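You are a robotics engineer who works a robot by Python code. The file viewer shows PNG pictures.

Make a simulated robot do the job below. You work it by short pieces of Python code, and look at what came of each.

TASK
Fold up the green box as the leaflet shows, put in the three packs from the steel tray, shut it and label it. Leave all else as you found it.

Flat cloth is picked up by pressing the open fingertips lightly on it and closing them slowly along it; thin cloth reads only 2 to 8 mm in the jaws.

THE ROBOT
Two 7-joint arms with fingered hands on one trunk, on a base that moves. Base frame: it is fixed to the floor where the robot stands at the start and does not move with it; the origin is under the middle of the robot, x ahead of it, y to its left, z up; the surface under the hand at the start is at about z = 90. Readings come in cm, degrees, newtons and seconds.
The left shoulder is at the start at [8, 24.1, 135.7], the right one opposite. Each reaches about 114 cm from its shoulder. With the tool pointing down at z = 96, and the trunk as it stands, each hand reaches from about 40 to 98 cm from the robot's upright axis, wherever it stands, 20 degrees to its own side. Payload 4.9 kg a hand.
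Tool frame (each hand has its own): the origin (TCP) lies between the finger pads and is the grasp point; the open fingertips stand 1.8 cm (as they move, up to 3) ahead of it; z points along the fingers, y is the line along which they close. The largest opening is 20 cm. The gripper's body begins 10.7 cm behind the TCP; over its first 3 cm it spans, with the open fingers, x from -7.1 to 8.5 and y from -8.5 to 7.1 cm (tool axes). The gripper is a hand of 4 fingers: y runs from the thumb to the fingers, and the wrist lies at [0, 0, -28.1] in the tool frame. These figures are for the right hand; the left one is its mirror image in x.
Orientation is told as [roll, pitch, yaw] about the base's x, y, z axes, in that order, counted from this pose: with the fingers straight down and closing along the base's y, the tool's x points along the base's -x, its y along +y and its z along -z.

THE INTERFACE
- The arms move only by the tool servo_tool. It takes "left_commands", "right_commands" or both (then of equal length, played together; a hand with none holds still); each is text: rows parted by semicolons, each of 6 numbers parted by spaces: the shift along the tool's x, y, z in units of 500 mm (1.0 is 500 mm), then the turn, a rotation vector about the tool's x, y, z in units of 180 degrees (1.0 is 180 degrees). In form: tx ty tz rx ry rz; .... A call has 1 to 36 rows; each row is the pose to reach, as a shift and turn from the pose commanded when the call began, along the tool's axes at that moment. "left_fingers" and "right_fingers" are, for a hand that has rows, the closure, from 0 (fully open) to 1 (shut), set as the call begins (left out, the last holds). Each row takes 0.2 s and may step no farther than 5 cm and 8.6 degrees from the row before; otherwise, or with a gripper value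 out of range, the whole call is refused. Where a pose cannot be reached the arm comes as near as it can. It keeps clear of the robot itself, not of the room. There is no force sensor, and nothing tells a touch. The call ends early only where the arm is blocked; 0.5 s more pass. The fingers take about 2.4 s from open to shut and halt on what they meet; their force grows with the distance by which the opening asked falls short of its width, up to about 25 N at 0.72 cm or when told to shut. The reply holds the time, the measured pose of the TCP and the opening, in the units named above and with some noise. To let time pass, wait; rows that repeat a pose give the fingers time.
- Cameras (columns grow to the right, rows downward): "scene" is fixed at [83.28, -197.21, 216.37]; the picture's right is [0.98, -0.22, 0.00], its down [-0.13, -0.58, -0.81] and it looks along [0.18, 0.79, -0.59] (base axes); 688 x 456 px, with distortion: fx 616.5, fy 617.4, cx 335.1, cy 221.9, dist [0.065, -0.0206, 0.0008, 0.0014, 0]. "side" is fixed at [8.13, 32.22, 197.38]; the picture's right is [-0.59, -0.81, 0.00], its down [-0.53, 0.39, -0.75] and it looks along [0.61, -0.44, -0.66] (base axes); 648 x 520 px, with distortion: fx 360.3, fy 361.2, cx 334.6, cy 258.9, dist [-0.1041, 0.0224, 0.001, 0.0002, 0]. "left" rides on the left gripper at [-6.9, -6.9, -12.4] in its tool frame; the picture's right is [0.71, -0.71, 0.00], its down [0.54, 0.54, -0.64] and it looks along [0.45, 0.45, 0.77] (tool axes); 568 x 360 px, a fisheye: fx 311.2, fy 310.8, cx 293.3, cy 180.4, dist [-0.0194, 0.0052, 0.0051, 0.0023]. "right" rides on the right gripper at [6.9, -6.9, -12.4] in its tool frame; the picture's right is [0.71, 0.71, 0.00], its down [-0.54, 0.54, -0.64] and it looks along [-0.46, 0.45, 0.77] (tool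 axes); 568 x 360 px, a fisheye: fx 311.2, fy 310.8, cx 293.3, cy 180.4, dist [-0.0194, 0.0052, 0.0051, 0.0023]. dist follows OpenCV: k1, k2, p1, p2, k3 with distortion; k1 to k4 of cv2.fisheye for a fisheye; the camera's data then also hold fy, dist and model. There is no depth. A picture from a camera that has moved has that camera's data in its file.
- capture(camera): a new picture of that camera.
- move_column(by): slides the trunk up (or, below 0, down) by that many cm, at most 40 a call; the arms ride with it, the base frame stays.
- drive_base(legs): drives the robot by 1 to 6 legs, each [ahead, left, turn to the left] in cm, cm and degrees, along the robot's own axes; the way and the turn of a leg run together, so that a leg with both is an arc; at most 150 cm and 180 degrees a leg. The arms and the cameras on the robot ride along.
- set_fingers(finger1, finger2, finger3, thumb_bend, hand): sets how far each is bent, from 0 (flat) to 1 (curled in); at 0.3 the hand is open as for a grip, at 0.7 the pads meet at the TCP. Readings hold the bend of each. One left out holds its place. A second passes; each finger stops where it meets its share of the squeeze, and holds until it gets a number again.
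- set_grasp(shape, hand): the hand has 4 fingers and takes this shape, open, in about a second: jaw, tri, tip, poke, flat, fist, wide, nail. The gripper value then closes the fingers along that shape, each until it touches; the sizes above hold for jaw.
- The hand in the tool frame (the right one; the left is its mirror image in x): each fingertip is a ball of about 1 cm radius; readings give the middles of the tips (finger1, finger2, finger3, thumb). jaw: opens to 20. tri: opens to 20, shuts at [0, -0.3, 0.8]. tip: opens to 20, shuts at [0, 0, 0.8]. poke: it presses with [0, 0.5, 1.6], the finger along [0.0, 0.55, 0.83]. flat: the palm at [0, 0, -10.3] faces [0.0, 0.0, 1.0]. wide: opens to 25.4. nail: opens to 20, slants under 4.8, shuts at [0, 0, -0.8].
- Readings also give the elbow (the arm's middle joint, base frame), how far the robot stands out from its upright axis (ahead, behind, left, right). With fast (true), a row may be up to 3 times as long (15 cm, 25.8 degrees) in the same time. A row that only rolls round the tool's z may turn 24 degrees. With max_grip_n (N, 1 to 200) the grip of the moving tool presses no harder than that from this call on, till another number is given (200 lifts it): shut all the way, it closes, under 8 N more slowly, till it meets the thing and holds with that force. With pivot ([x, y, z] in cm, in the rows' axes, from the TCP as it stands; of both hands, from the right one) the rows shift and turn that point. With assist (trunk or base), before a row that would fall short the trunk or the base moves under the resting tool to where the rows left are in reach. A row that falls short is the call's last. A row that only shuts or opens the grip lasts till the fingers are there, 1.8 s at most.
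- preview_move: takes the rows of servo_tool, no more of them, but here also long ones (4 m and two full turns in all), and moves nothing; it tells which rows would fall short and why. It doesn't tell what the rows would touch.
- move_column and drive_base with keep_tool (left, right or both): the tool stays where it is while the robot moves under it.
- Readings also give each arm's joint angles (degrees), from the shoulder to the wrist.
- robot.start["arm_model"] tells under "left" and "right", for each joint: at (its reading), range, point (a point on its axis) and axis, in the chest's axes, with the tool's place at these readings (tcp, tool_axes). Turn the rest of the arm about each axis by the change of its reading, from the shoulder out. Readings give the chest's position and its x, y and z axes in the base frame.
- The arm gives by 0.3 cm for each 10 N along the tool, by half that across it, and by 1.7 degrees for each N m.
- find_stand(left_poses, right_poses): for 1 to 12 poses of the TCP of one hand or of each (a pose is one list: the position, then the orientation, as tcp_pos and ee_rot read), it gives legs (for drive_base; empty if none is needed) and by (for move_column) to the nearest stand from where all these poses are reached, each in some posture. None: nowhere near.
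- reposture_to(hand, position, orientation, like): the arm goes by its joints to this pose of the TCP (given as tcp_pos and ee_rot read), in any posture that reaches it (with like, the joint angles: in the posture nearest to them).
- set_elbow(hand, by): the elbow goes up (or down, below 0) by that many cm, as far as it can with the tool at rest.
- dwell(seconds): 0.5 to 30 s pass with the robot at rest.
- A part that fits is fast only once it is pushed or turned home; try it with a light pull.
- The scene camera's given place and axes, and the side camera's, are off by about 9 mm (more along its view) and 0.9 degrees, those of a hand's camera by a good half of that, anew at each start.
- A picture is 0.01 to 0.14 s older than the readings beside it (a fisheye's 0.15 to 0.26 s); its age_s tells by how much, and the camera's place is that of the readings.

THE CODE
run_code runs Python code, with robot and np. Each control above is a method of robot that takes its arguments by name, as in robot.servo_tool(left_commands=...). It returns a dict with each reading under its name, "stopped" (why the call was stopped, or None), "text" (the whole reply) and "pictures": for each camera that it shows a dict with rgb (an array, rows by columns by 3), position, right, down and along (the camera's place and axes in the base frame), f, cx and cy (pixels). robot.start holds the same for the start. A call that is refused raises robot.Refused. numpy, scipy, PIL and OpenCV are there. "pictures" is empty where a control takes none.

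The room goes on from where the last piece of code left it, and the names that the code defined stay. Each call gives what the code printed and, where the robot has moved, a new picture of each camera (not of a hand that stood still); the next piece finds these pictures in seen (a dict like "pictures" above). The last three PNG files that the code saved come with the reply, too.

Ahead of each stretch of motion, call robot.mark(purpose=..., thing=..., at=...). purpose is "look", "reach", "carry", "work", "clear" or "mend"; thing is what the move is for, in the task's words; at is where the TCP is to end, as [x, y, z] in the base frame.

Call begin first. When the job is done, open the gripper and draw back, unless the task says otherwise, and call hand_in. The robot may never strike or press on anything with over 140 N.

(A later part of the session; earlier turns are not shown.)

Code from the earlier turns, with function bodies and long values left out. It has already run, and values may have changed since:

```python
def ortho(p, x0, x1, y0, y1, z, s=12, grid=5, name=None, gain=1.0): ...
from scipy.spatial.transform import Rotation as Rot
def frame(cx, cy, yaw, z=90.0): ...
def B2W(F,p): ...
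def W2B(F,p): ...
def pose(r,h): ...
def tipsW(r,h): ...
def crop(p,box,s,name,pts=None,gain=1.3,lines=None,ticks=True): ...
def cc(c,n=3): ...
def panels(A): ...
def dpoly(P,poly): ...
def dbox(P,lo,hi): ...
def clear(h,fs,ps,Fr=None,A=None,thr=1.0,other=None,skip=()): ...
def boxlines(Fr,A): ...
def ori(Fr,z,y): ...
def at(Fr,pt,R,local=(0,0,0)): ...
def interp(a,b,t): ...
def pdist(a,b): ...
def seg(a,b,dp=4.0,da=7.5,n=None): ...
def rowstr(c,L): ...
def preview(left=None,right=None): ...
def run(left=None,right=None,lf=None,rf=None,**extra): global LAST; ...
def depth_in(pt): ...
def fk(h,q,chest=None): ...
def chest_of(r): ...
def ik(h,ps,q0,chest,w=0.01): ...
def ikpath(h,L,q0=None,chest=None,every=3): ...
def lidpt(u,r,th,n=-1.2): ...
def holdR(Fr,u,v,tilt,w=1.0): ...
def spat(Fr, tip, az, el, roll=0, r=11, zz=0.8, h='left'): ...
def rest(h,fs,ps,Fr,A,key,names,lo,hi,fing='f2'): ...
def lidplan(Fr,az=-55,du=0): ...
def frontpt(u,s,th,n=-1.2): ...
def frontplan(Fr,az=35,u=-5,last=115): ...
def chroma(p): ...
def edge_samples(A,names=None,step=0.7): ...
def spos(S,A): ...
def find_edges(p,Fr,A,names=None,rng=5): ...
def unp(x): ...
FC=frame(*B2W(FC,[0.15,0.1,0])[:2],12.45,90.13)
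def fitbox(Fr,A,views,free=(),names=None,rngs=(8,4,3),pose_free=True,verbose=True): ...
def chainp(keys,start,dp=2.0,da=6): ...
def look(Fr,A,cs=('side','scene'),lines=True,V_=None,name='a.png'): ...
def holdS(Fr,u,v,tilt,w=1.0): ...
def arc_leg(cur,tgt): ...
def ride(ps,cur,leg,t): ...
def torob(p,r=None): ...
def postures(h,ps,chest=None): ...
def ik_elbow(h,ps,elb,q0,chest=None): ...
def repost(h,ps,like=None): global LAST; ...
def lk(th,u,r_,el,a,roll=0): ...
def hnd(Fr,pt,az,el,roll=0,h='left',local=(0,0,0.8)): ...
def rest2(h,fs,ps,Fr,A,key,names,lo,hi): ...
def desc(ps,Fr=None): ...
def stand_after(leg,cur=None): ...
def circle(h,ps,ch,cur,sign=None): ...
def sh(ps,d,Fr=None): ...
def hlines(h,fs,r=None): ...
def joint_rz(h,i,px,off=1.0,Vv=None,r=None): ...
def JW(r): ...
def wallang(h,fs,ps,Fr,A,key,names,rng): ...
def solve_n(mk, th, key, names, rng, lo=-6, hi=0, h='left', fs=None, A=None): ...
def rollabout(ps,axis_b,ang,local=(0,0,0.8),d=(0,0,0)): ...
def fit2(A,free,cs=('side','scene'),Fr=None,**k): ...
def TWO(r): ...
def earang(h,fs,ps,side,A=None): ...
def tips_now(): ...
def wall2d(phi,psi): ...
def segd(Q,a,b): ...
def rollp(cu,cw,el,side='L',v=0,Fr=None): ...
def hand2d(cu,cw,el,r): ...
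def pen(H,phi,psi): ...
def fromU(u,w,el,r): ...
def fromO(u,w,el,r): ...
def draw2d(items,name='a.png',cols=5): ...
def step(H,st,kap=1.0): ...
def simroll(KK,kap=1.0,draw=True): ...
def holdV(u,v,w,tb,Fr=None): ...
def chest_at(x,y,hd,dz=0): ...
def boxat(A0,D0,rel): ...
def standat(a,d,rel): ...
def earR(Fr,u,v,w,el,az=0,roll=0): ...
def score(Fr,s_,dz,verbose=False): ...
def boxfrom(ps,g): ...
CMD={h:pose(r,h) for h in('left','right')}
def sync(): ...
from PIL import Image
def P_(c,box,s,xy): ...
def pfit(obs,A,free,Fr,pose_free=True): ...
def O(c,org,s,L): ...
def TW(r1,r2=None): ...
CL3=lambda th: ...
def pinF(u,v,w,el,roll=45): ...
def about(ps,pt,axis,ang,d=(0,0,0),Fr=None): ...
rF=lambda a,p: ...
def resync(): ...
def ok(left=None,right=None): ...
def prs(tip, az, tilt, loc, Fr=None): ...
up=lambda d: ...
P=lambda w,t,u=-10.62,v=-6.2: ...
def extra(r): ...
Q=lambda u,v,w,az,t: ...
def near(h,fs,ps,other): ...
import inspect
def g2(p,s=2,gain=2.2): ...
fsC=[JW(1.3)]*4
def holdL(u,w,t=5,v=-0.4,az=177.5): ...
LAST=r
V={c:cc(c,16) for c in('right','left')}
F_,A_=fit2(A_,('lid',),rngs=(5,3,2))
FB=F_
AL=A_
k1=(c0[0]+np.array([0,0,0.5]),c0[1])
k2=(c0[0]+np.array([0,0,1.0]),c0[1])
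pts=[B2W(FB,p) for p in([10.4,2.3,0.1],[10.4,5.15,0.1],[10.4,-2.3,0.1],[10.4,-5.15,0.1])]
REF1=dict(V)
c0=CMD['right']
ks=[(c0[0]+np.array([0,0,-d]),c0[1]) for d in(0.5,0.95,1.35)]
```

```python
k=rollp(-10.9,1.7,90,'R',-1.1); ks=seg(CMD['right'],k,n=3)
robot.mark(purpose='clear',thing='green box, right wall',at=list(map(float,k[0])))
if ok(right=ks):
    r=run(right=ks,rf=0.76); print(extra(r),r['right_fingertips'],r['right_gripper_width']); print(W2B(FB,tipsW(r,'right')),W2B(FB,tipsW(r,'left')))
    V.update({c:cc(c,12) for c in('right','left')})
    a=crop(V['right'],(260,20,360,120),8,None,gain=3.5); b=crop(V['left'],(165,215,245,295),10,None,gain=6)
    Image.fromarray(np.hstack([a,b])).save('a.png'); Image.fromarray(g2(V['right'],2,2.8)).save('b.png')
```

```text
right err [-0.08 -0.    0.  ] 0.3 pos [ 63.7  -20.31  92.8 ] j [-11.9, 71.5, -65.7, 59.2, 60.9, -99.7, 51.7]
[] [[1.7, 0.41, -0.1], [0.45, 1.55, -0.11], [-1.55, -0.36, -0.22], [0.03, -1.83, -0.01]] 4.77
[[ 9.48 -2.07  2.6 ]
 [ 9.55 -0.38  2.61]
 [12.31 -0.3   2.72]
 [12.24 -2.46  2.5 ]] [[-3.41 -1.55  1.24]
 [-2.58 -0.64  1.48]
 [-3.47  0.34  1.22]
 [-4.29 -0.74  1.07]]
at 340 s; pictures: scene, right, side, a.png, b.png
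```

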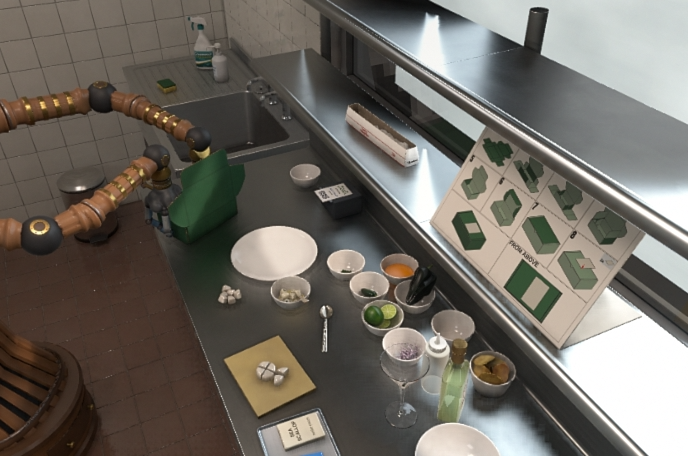

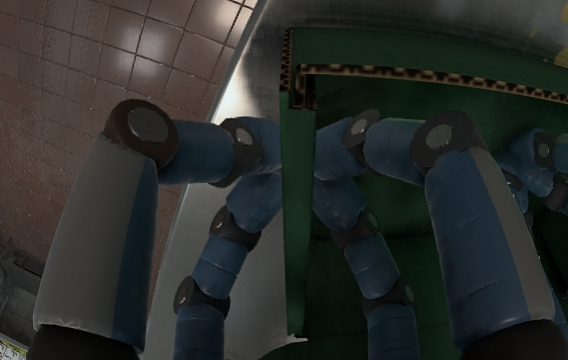

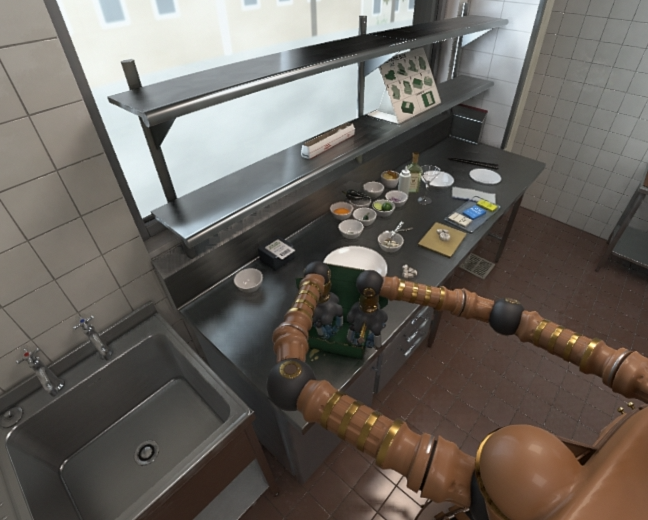

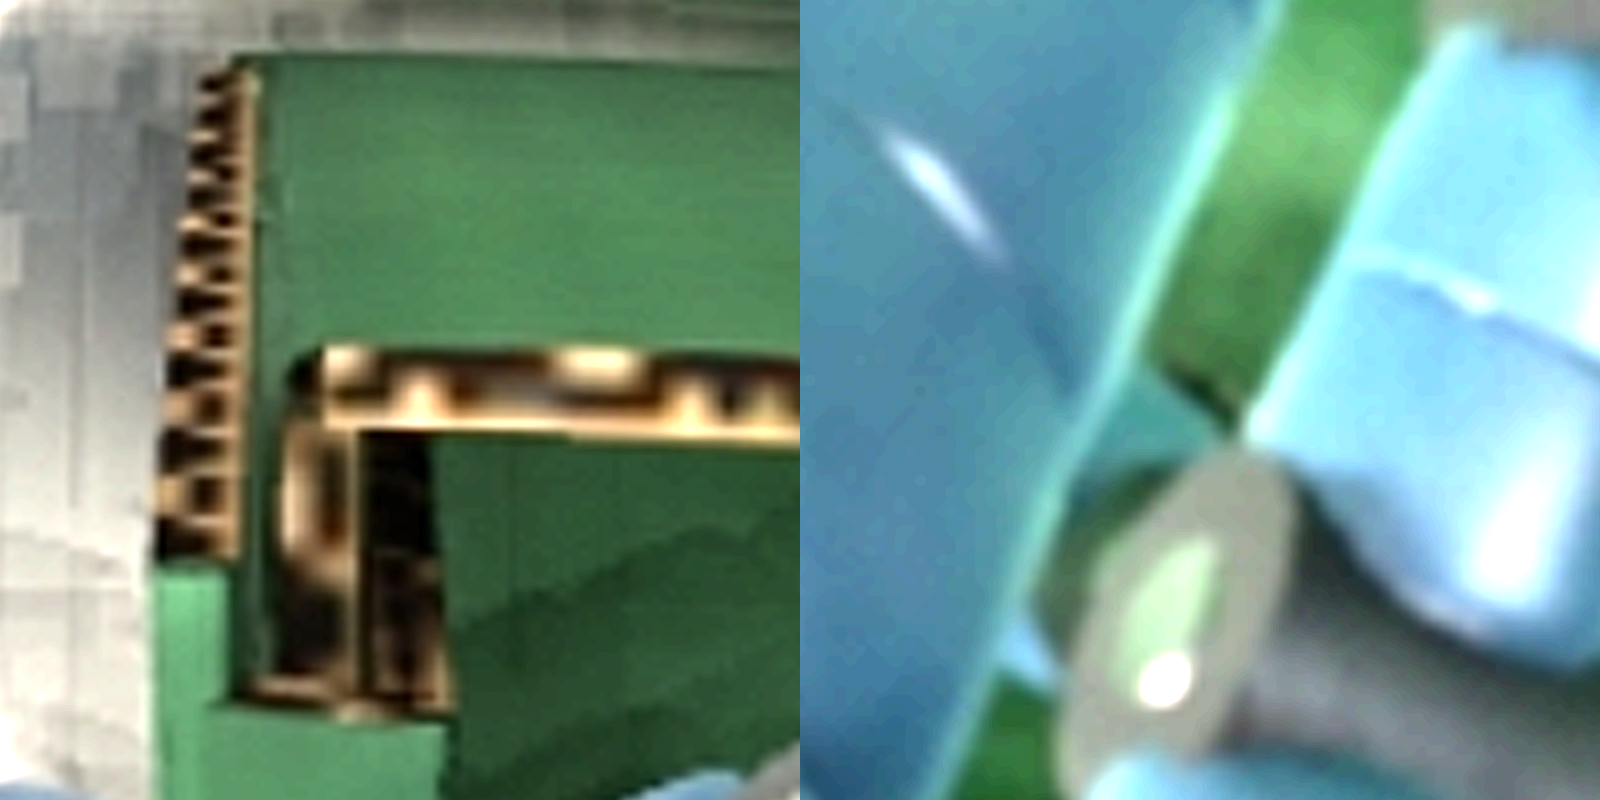

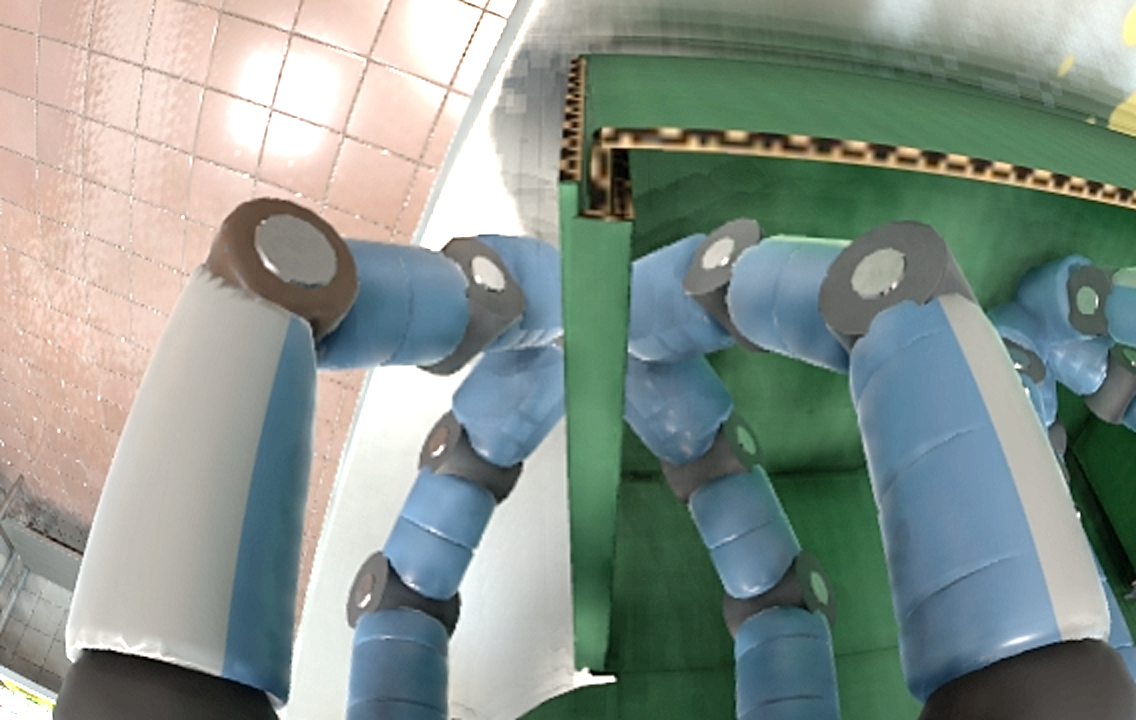

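```python
k=rollp(-10.9,2.1,90,'R',-1.0); ks=seg(CMD['right'],k,n=2)
if ok(right=ks):
    r=run(right=ks,rf=0.69); print(extra(r),r['right_fingertips'],r['right_gripper_width']); print(W2B(FB,tipsW(r,'right')),W2B(FB,tipsW(r,'left')))
    V.update({c:cc(c,12) for c in('right','left')})
    a=crop(V['right'],(260,20,360,120),8,None,gain=3.5); b=crop(V['left'],(165,215,245,295),10,None,gain=6)
    Image.fromarray(np.hstack([a,b])).save('a.png'); Image.fromarray(g2(V['right'],2,2.8)).save('b.png')
```

```text
right err [0.1  0.12 0.01] 0.3 pos [ 63.94 -20.26  93.21] j [-12.0, 71.7, -65.5, 59.2, 61.0, -100.0, 51.7]
[] [[3.99, -0.04, 0.72], [-0.01, 4.0, 0.89], [-3.97, -0.05, 0.7], [-0.04, -4.01, 0.72]] 6.28
[[ 7.96 -3.9   2.18]
 [ 7.91  1.79  2.03]
 [13.57  1.75  2.22]
 [13.62 -3.83  2.18]] [[-3.41 -1.55  1.24]
 [-2.58 -0.64  1.48]
 [-3.47  0.34  1.22]
 [-4.29 -0.74  1.07]]
at 341 s; pictures: scene, right, side, a.png, b.png
```

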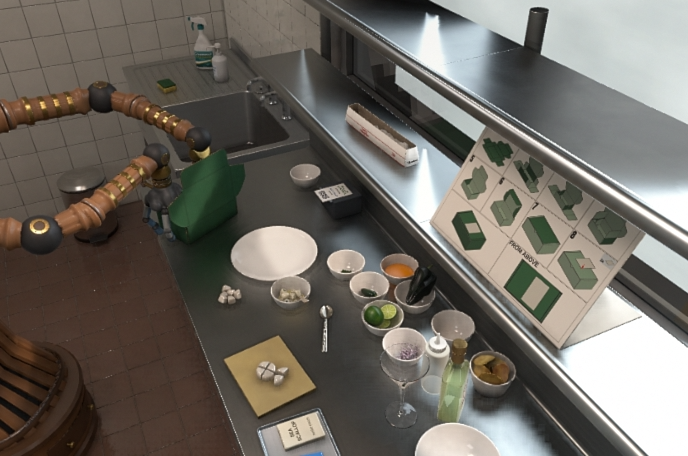

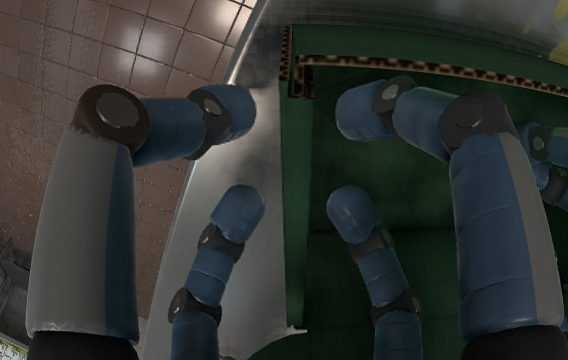

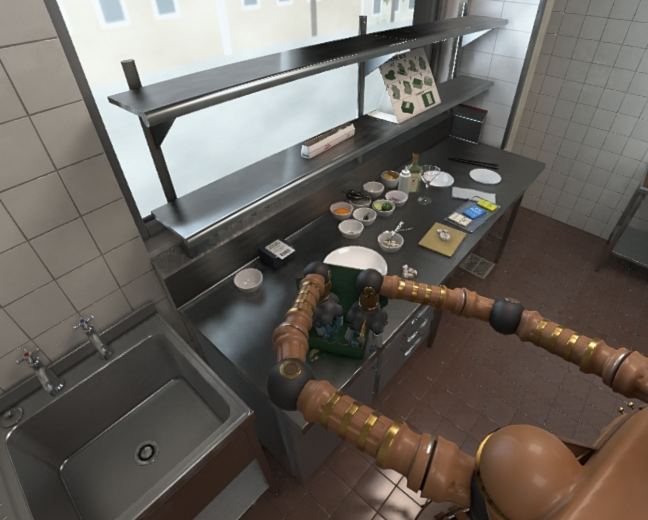

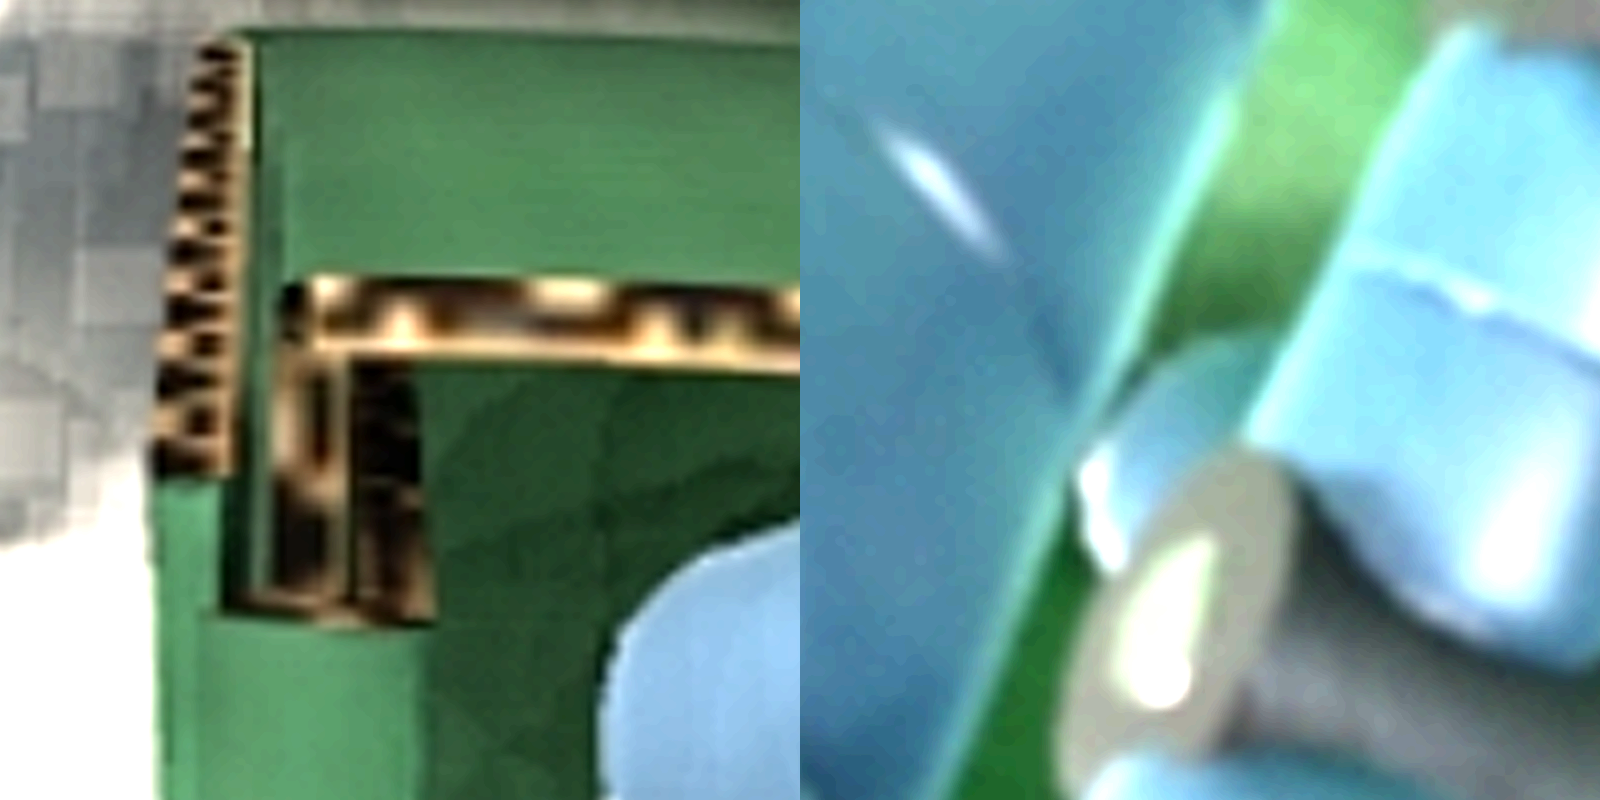

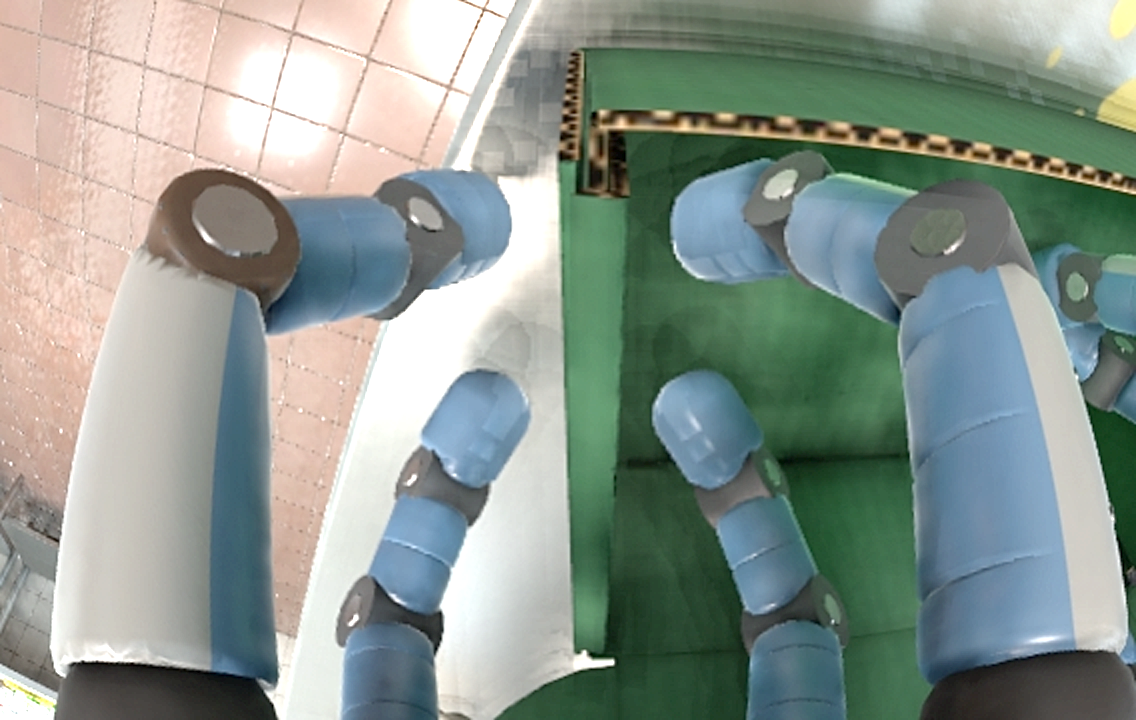

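```python
p1=[rollp(-u,w,90,'R',-1.0) for u,w in[(10.85,3.8),(10.9,6.2),(11.0,8.3),(11.1,9.5)]]
p2=[rollp(-11.1,w,90,'R',-1.0) for w in(9.6,9.55,9.45,9.2,8.8,8.3,7.8,7.3)]
robot.mark(purpose='work',thing='green box, press top of right wall home',at=list(map(float,p2[-1][0])))
if ok(right=p1+p2):
    r=run(right=p1)
    r=run(right=p2,rf=1.0); print(extra(r),r['right_fingertips']); print(W2B(FB,tipsW(r,'right')),W2B(FB,tipsW(r,'left')))
    V.update({c:cc(c,12) for c in('right','left')}); V.update({c:cc(c,4) for c in('side','scene')})
    a=crop(V['right'],(245,0,345,100),8,None,gain=3.5); b=crop(V['left'],(165,215,245,295),10,None,gain=6)
    Image.fromarray(np.hstack([a,b])).save('a.png'); Image.fromarray(g2(V['right'],2,2.8)).save('b.png')
```

```text
right err [0.07 0.04 0.03] 0.3 pos [ 63.76 -20.47 100.63] j [-11.8, 76.2, -63.4, 60.8, 63.9, -105.0, 52.9]
right err [0.06 0.19 0.3 ] 0.4 pos [ 63.75 -20.32  98.7 ] j [-11.8, 74.8, -63.7, 60.7, 62.8, -103.9, 52.7]
[] [[1.8, 0.18, 0.75], [0.06, 1.87, 0.9], [-1.45, -0.05, 0.88], [0.06, -1.36, 0.99]]
[[ 9.53 -2.26  7.65]
 [ 9.56  0.17  7.51]
 [11.98 -0.11  7.52]
 [11.85 -2.1   7.4 ]] [[-3.39 -1.55  1.24]
 [-2.57 -0.63  1.48]
 [-3.45  0.34  1.22]
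 [-4.28 -0.74  1.07]]
at 345 s; pictures: scene, right, side, a.png, b.png
```

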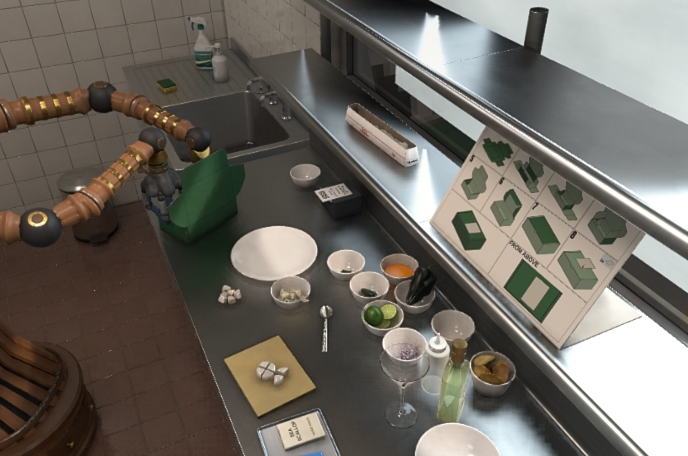

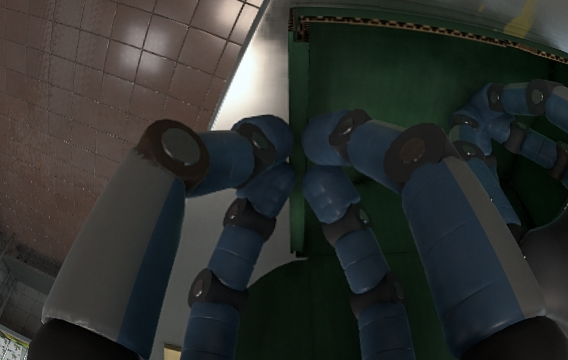

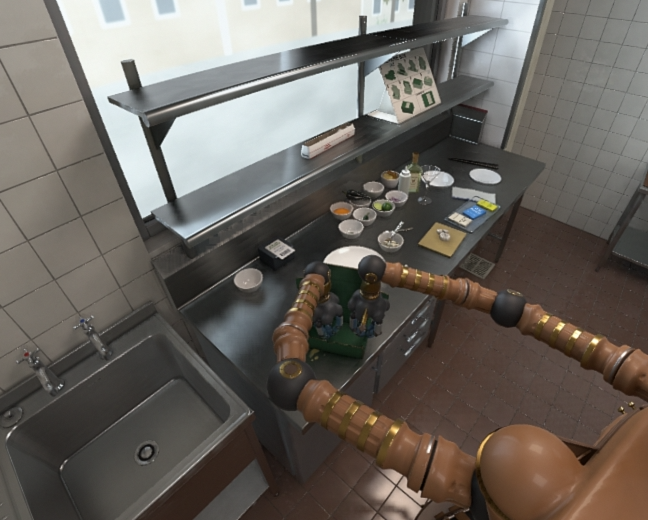

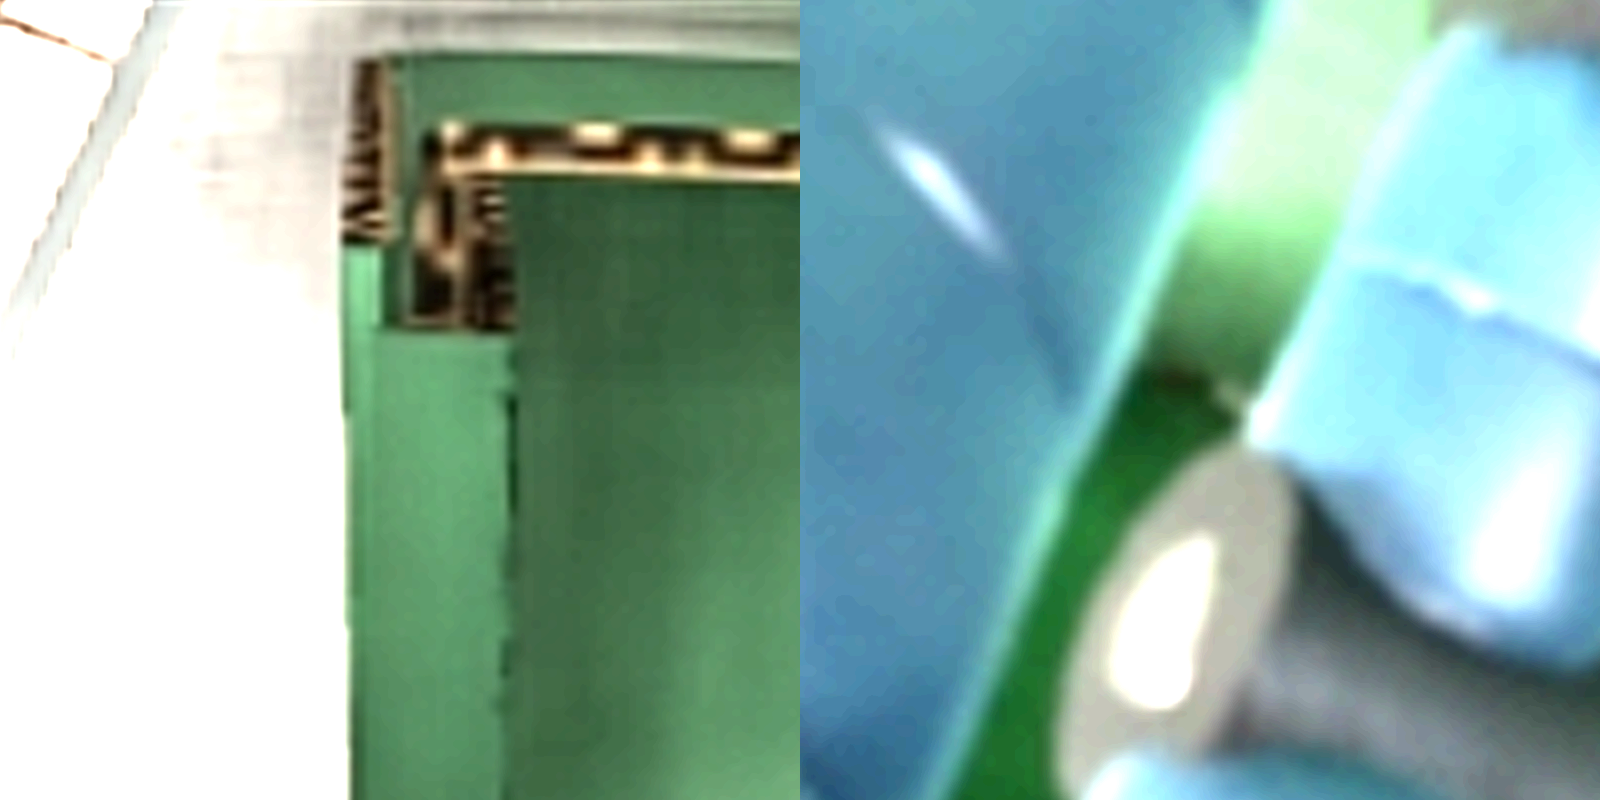

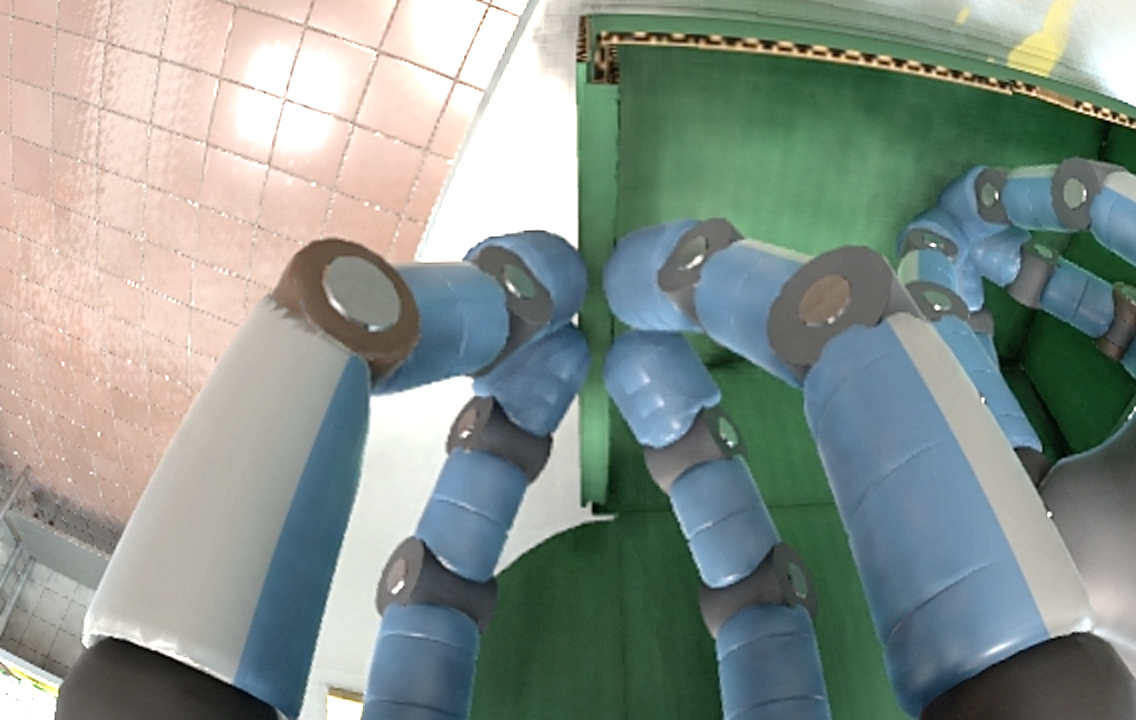

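```python
piv=[-3.42,-0.65,0]; dy=12.45-FB['yaw']
rows=[about(CMD['right'],piv,[0,0,1],a) for a in np.array([3,8,15,23,31,39,47,54,59.5,63.5])/63.5*dy]
c=B2W(FB,piv); Rz=Rot.from_euler('z',dy,degrees=True).as_matrix(); o=c+Rz@(FB['o']-c); FT=frame(o[0],o[1],12.45,90.3); print(o,W2B(FC,o))
for a in(0,20,40,63.5):
    Rz=Rot.from_euler('z',a,degrees=True).as_matrix(); o_=c+Rz@(FB['o']-c); print(a,clear('left',fsC,pose(LAST,'left'),frame(o_[0],o_[1],FB['yaw']+a,90.3),AL,0.7,skip=('base','counter')))
robot.mark(purpose='carry',thing='green box, turn it square to the counter',at=list(map(float,rows[-1][0])))
if ok(right=rows):
    r=run(right=rows); print(extra(r),r['right_fingertips'])
    V={c:cc(c,4) for c in('side','scene','left','right')}
    F_,A_=fit2(AL,('lid',),Fr=FT,rngs=(6,4,3,2))
    look(F_,A_,name='a.png')
    print(W2B(F_,tipsW(r,'right')),W2B(F_,tipsW(r,'left')))
    Image.fromarray(np.vstack([g2(V[c],2,2.6) for c in('right','left')])).save('b.png')
```

```text
[ 76.57 -14.86  90.3 ] [33.85 18.22  0.17]
0 {'F': (0.59, 'f0p'), 'sL': (0.14, 'f3p'), 'iL': (0.14, 'f3p')}
20 {'sL': (0.47, 'f3p'), 'iL': (0.47, 'f3p')}
40 {'lid': (0.49, 'body')}
63.5 {'lid': (0.13, 'body')}
PREVIEW: right hand would fall short: row 7, 8, 9, 10 (row 7: the arm is stretched; short by 0.7 cm and 3.0 degrees; no clear posture reaches the last pose from here; it does with the base 20.0 cm ahead and 0.0 to the left; it does with the tool turned by [6.0, -29.0, 0.0] degrees about the base axes; with assist the robot looks for a place from which the rows are in reach)
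right fingertips at the last pose, as now bent (base frame): [[76.6, -24.8, 97.7], [78.9, -24.3, 97.6], [79.2, -26.7, 97.6], [77.3, -27.0, 97.6]]
at 345 s; pictures: scene, side
```

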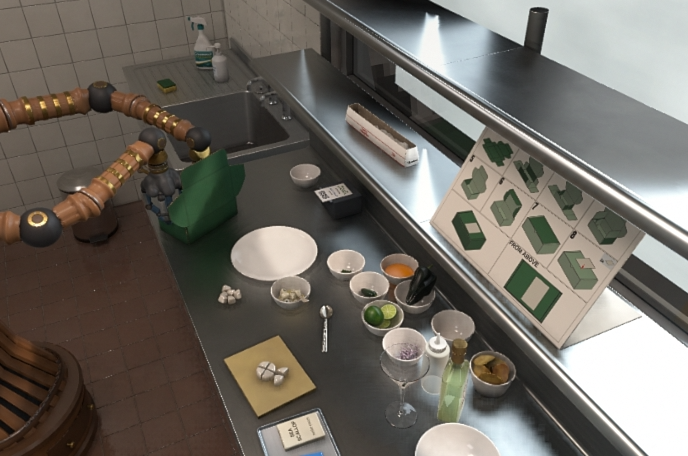

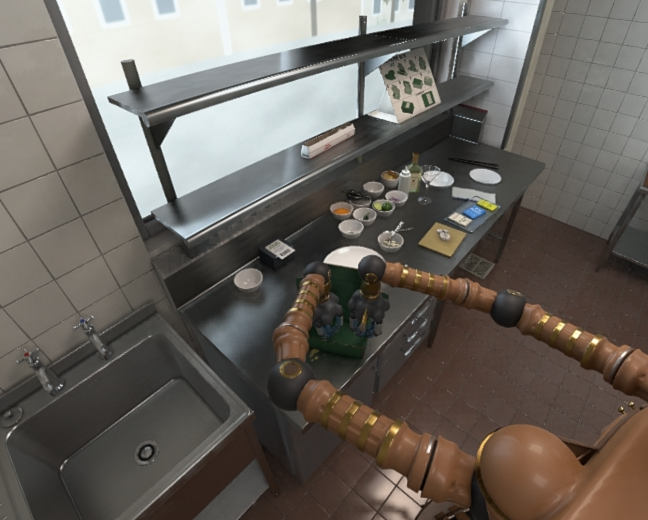

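```python
fr=np.array([3,8,15,23,31,39,47,54,59.5,63.5])/63.5
dvec=B2W(FC,[-1.0,-6.2,0])-B2W(FC,[0,0,0])
rows=[]; rl=[]
for f_ in fr:
    p=about(CMD['right'],piv,[0,0,1],f_*dy); s_=f_**1.3
    rows.append((p[0]+dvec*s_,p[1])); rl.append((CMD['left'][0]+dvec*s_+np.array([0,0,0.2*min(1,f_*5)]),CMD['left'][1]))
FT=frame(o[0]+dvec[0],o[1]+dvec[1],12.45,90.3); print(FT['o'],W2B(FC,FT['o']))
robot.mark(purpose='carry',thing='green box, turn it square to the counter',at=list(map(float,rows[-1][0])))
if ok(left=rl,right=rows):
    r=run(left=rl,right=rows); print(extra(r),r['right_fingertips'])
    V={c:cc(c,4) for c in('side','scene','left','right')}
    F_,A_=fit2(AL,('lid',),Fr=FT,rngs=(6,4,3,2))
    look(F_,A_,name='a.png')
    print(W2B(F_,tipsW(r,'right')),W2B(F_,tipsW(r,'left')))
    Image.fromarray(np.vstack([g2(V[c],2,2.6) for c in('right','left')])).save('b.png')
```

```text
[ 70.3  -15.22  90.3 ] [32.85 12.02  0.17]
left err [ 0.16 -0.06  0.4 ] 0.4 pos [ 69.06 -12.13  92.25] j [51.9, 88.3, -98.9, 88.7, 93.2, -80.5, -86.4]
right err [ 0.1  -0.06  0.4 ] 0.1 pos [ 71.82 -26.33  98.8 ] j [-16.7, 82.2, -67.8, 34.6, 67.0, -95.7, -27.3]
[] [[1.43, 0.26, 0.7], [0.12, 1.1, 0.62], [-1.13, -0.5, 0.78], [0.0, -1.4, 0.73]]
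fit [209, 261] med 0.67 [ 71.61 -15.61   3.29] {'lid': np.float64(7.2)}
[[ 9.67 -1.41  7.8 ]
 [ 9.76  0.14  7.88]
 [11.79  0.21  7.72]
 [11.85 -1.23  7.77]] [[-4.24 -2.9   1.19]
 [-3.02 -3.04  1.44]
 [-2.74 -1.75  1.18]
 [-4.1  -1.71  1.03]]
at 347 s; pictures: scene, right, left, side, a.png, b.png
```

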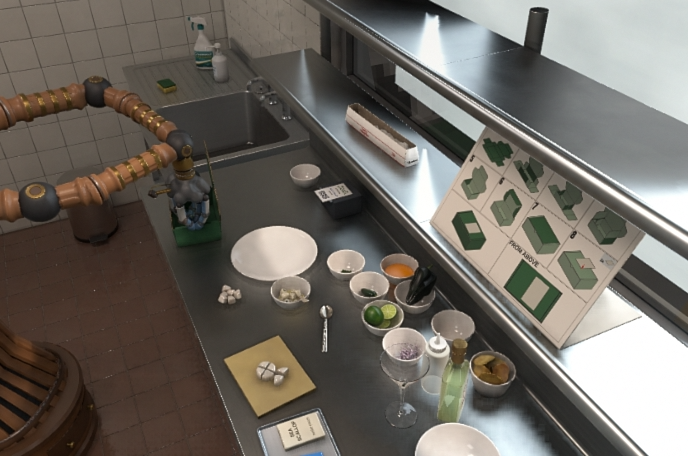

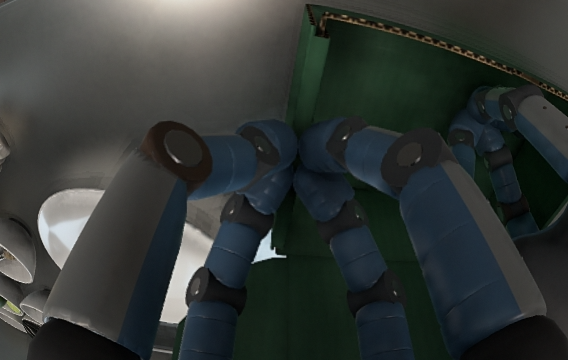

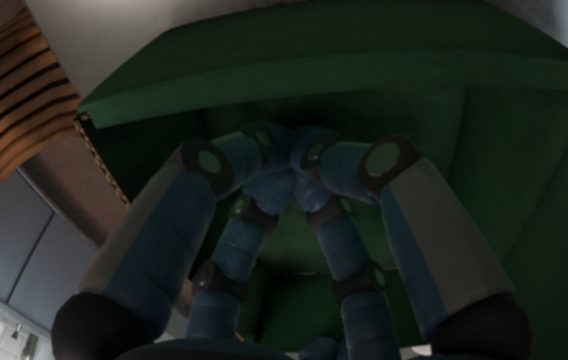

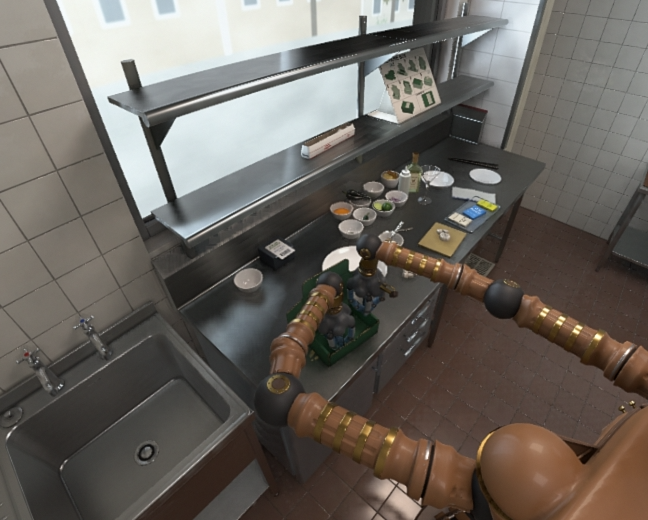

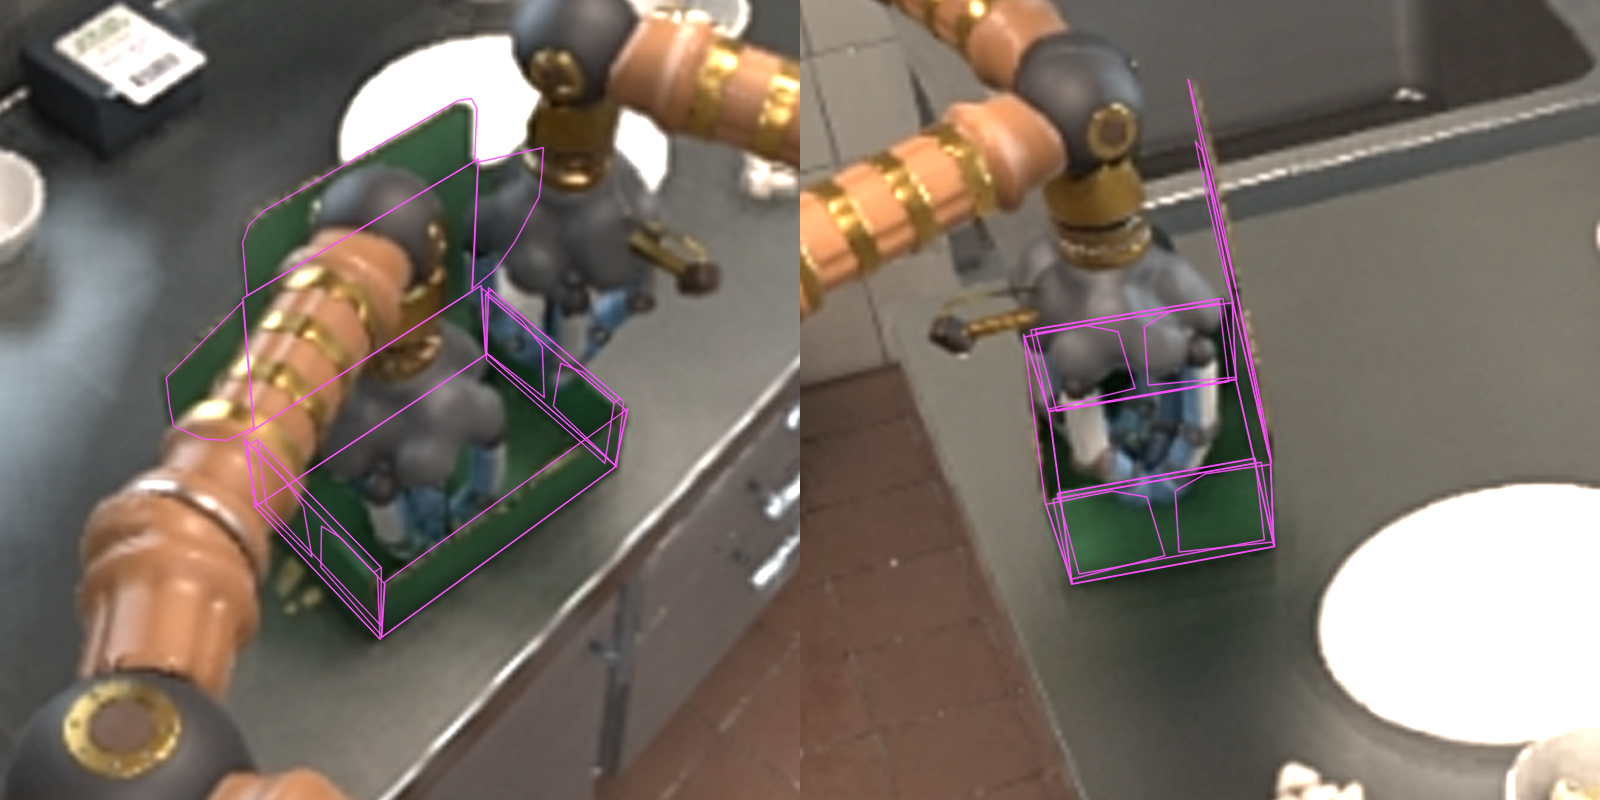

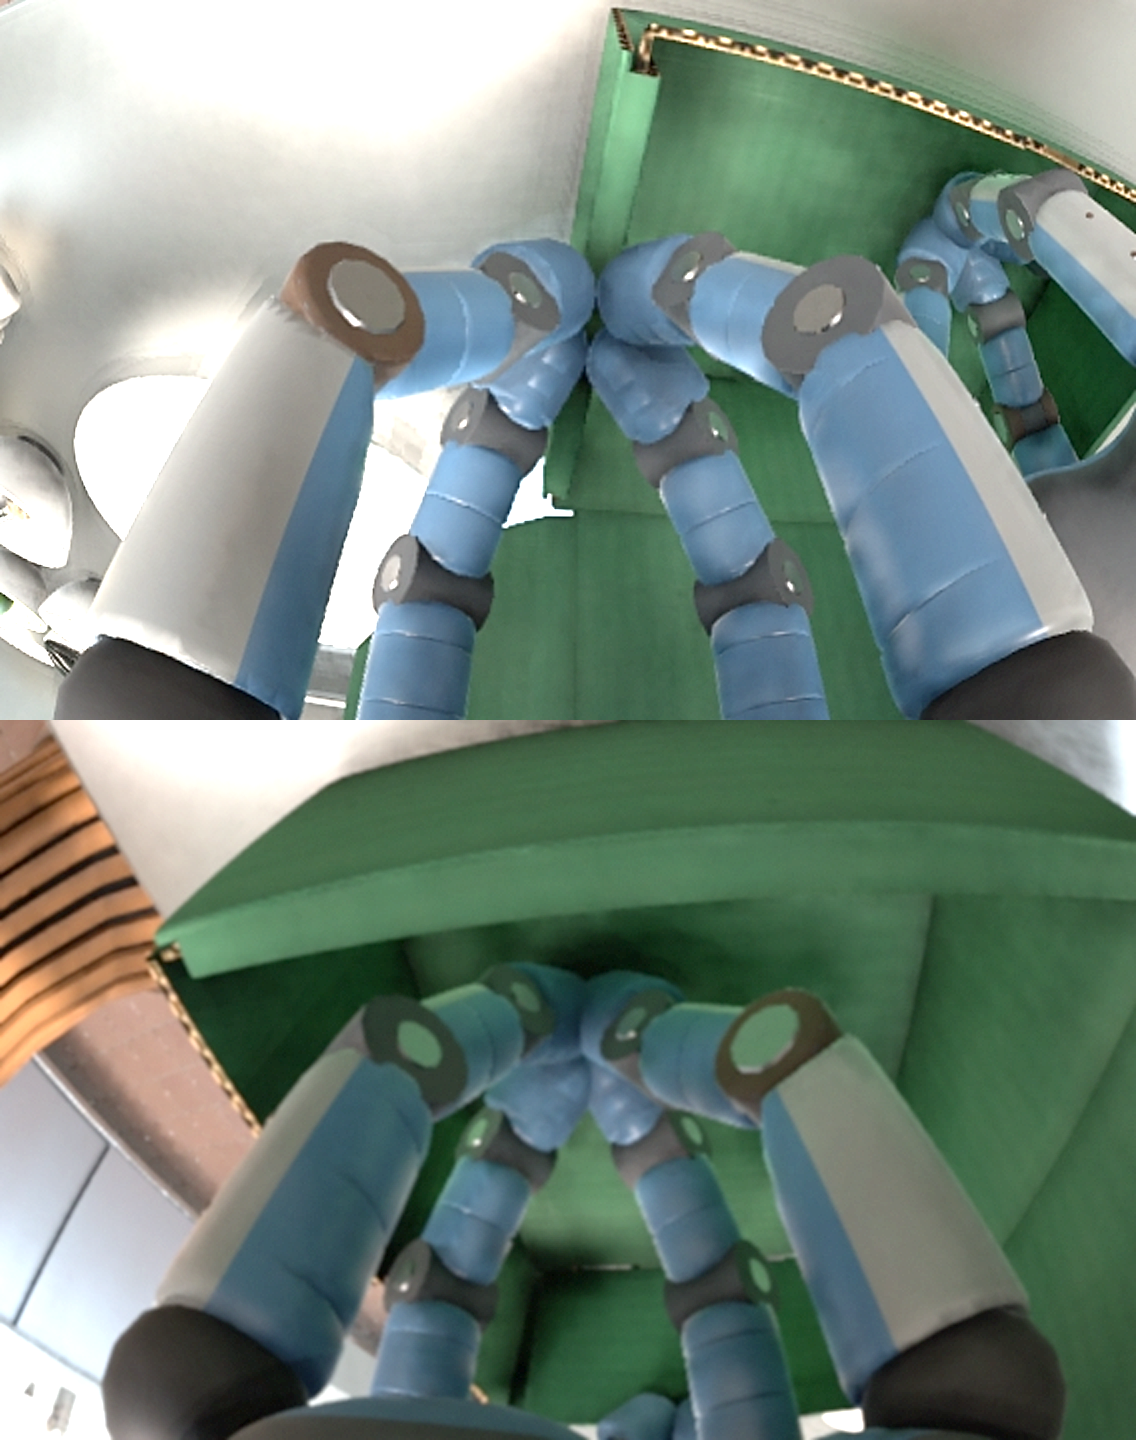

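```python
FB=F_; AL=A_
V['left']=cc('left',24)
a=crop(V['left'],(250,245,420,300),9,None,gain=4)
b=crop(V['left'],(250,245,420,300),9,None,gain=4,pts=[B2W(FB,p) for p in([10.4,2.3,0.1],[10.4,5.15,0.1],[10.4,-2.3,0.1],[10.4,-5.15,0.1])])
Image.fromarray(np.vstack([a,b])).save('a.png'); print(W2B(FB,V['left']['position']))
```

```text
[-14.27   0.24  13.42]
at 347 s; pictures: a.png
```

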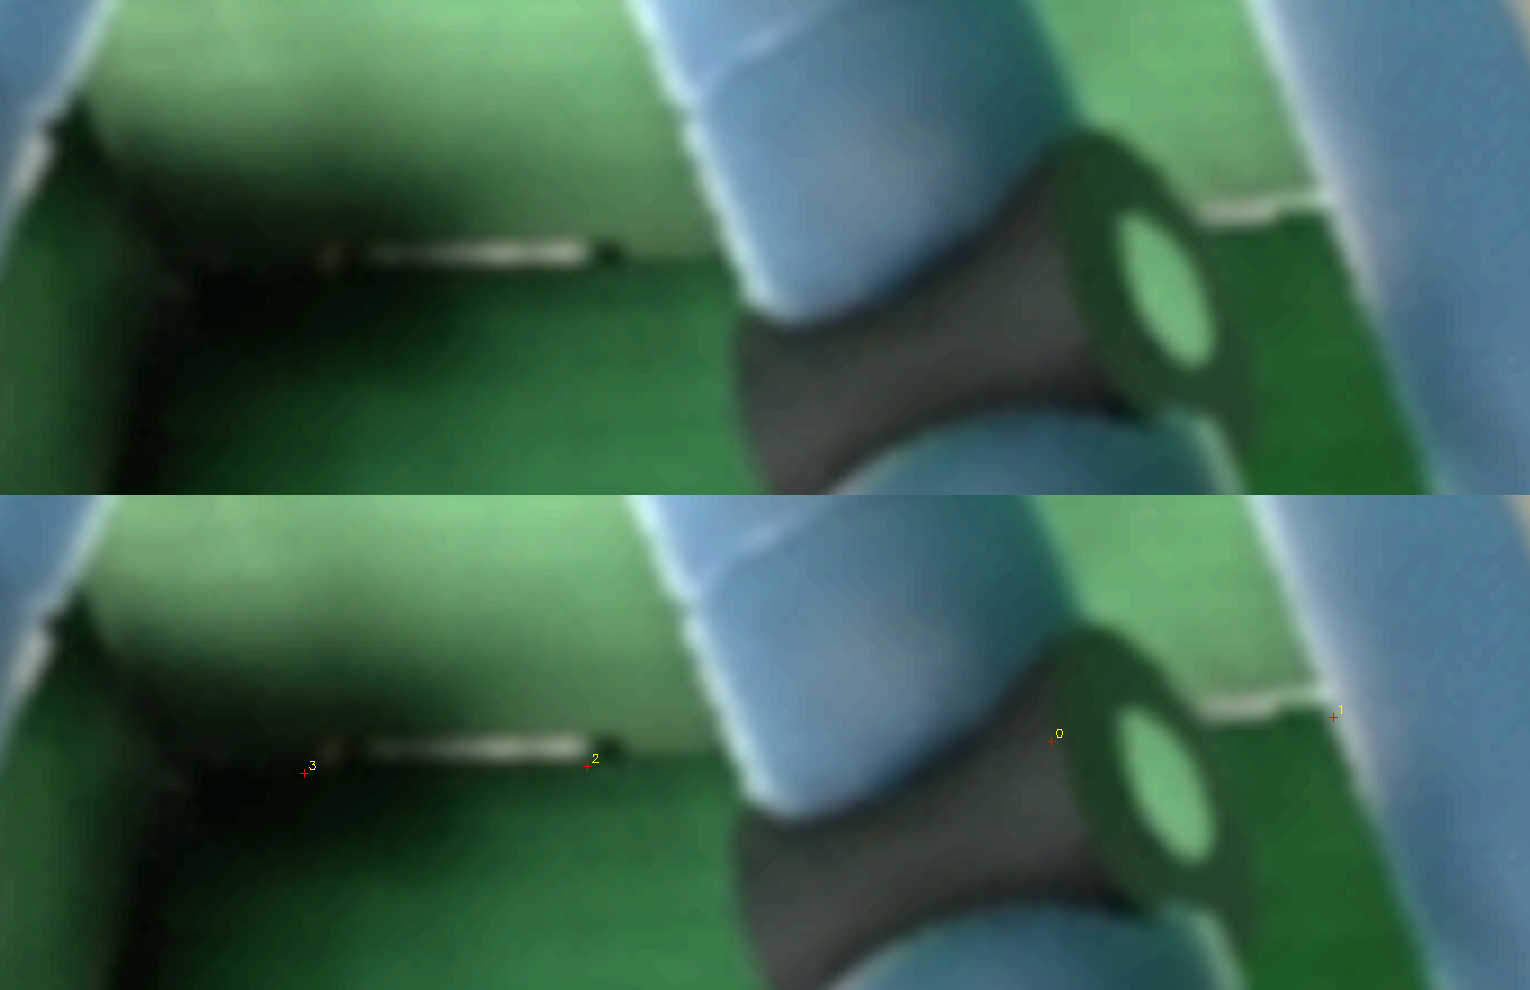

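```python
V.update({c:cc(c,16) for c in('side','scene')})
a=crop(V['side'],(405,160,515,260),8,None,gain=1.2)[:800]; b=crop(V['scene'],(240,336,460,456),4,None,gain=1.1)
im=np.zeros((800,880+880,3),np.uint8); im[:,:880]=a; im[:480,880:]=b
Image.fromarray(im).save('a.png')
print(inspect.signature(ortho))
```

```text
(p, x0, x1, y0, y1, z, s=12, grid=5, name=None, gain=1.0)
at 347 s; pictures: a.png
```

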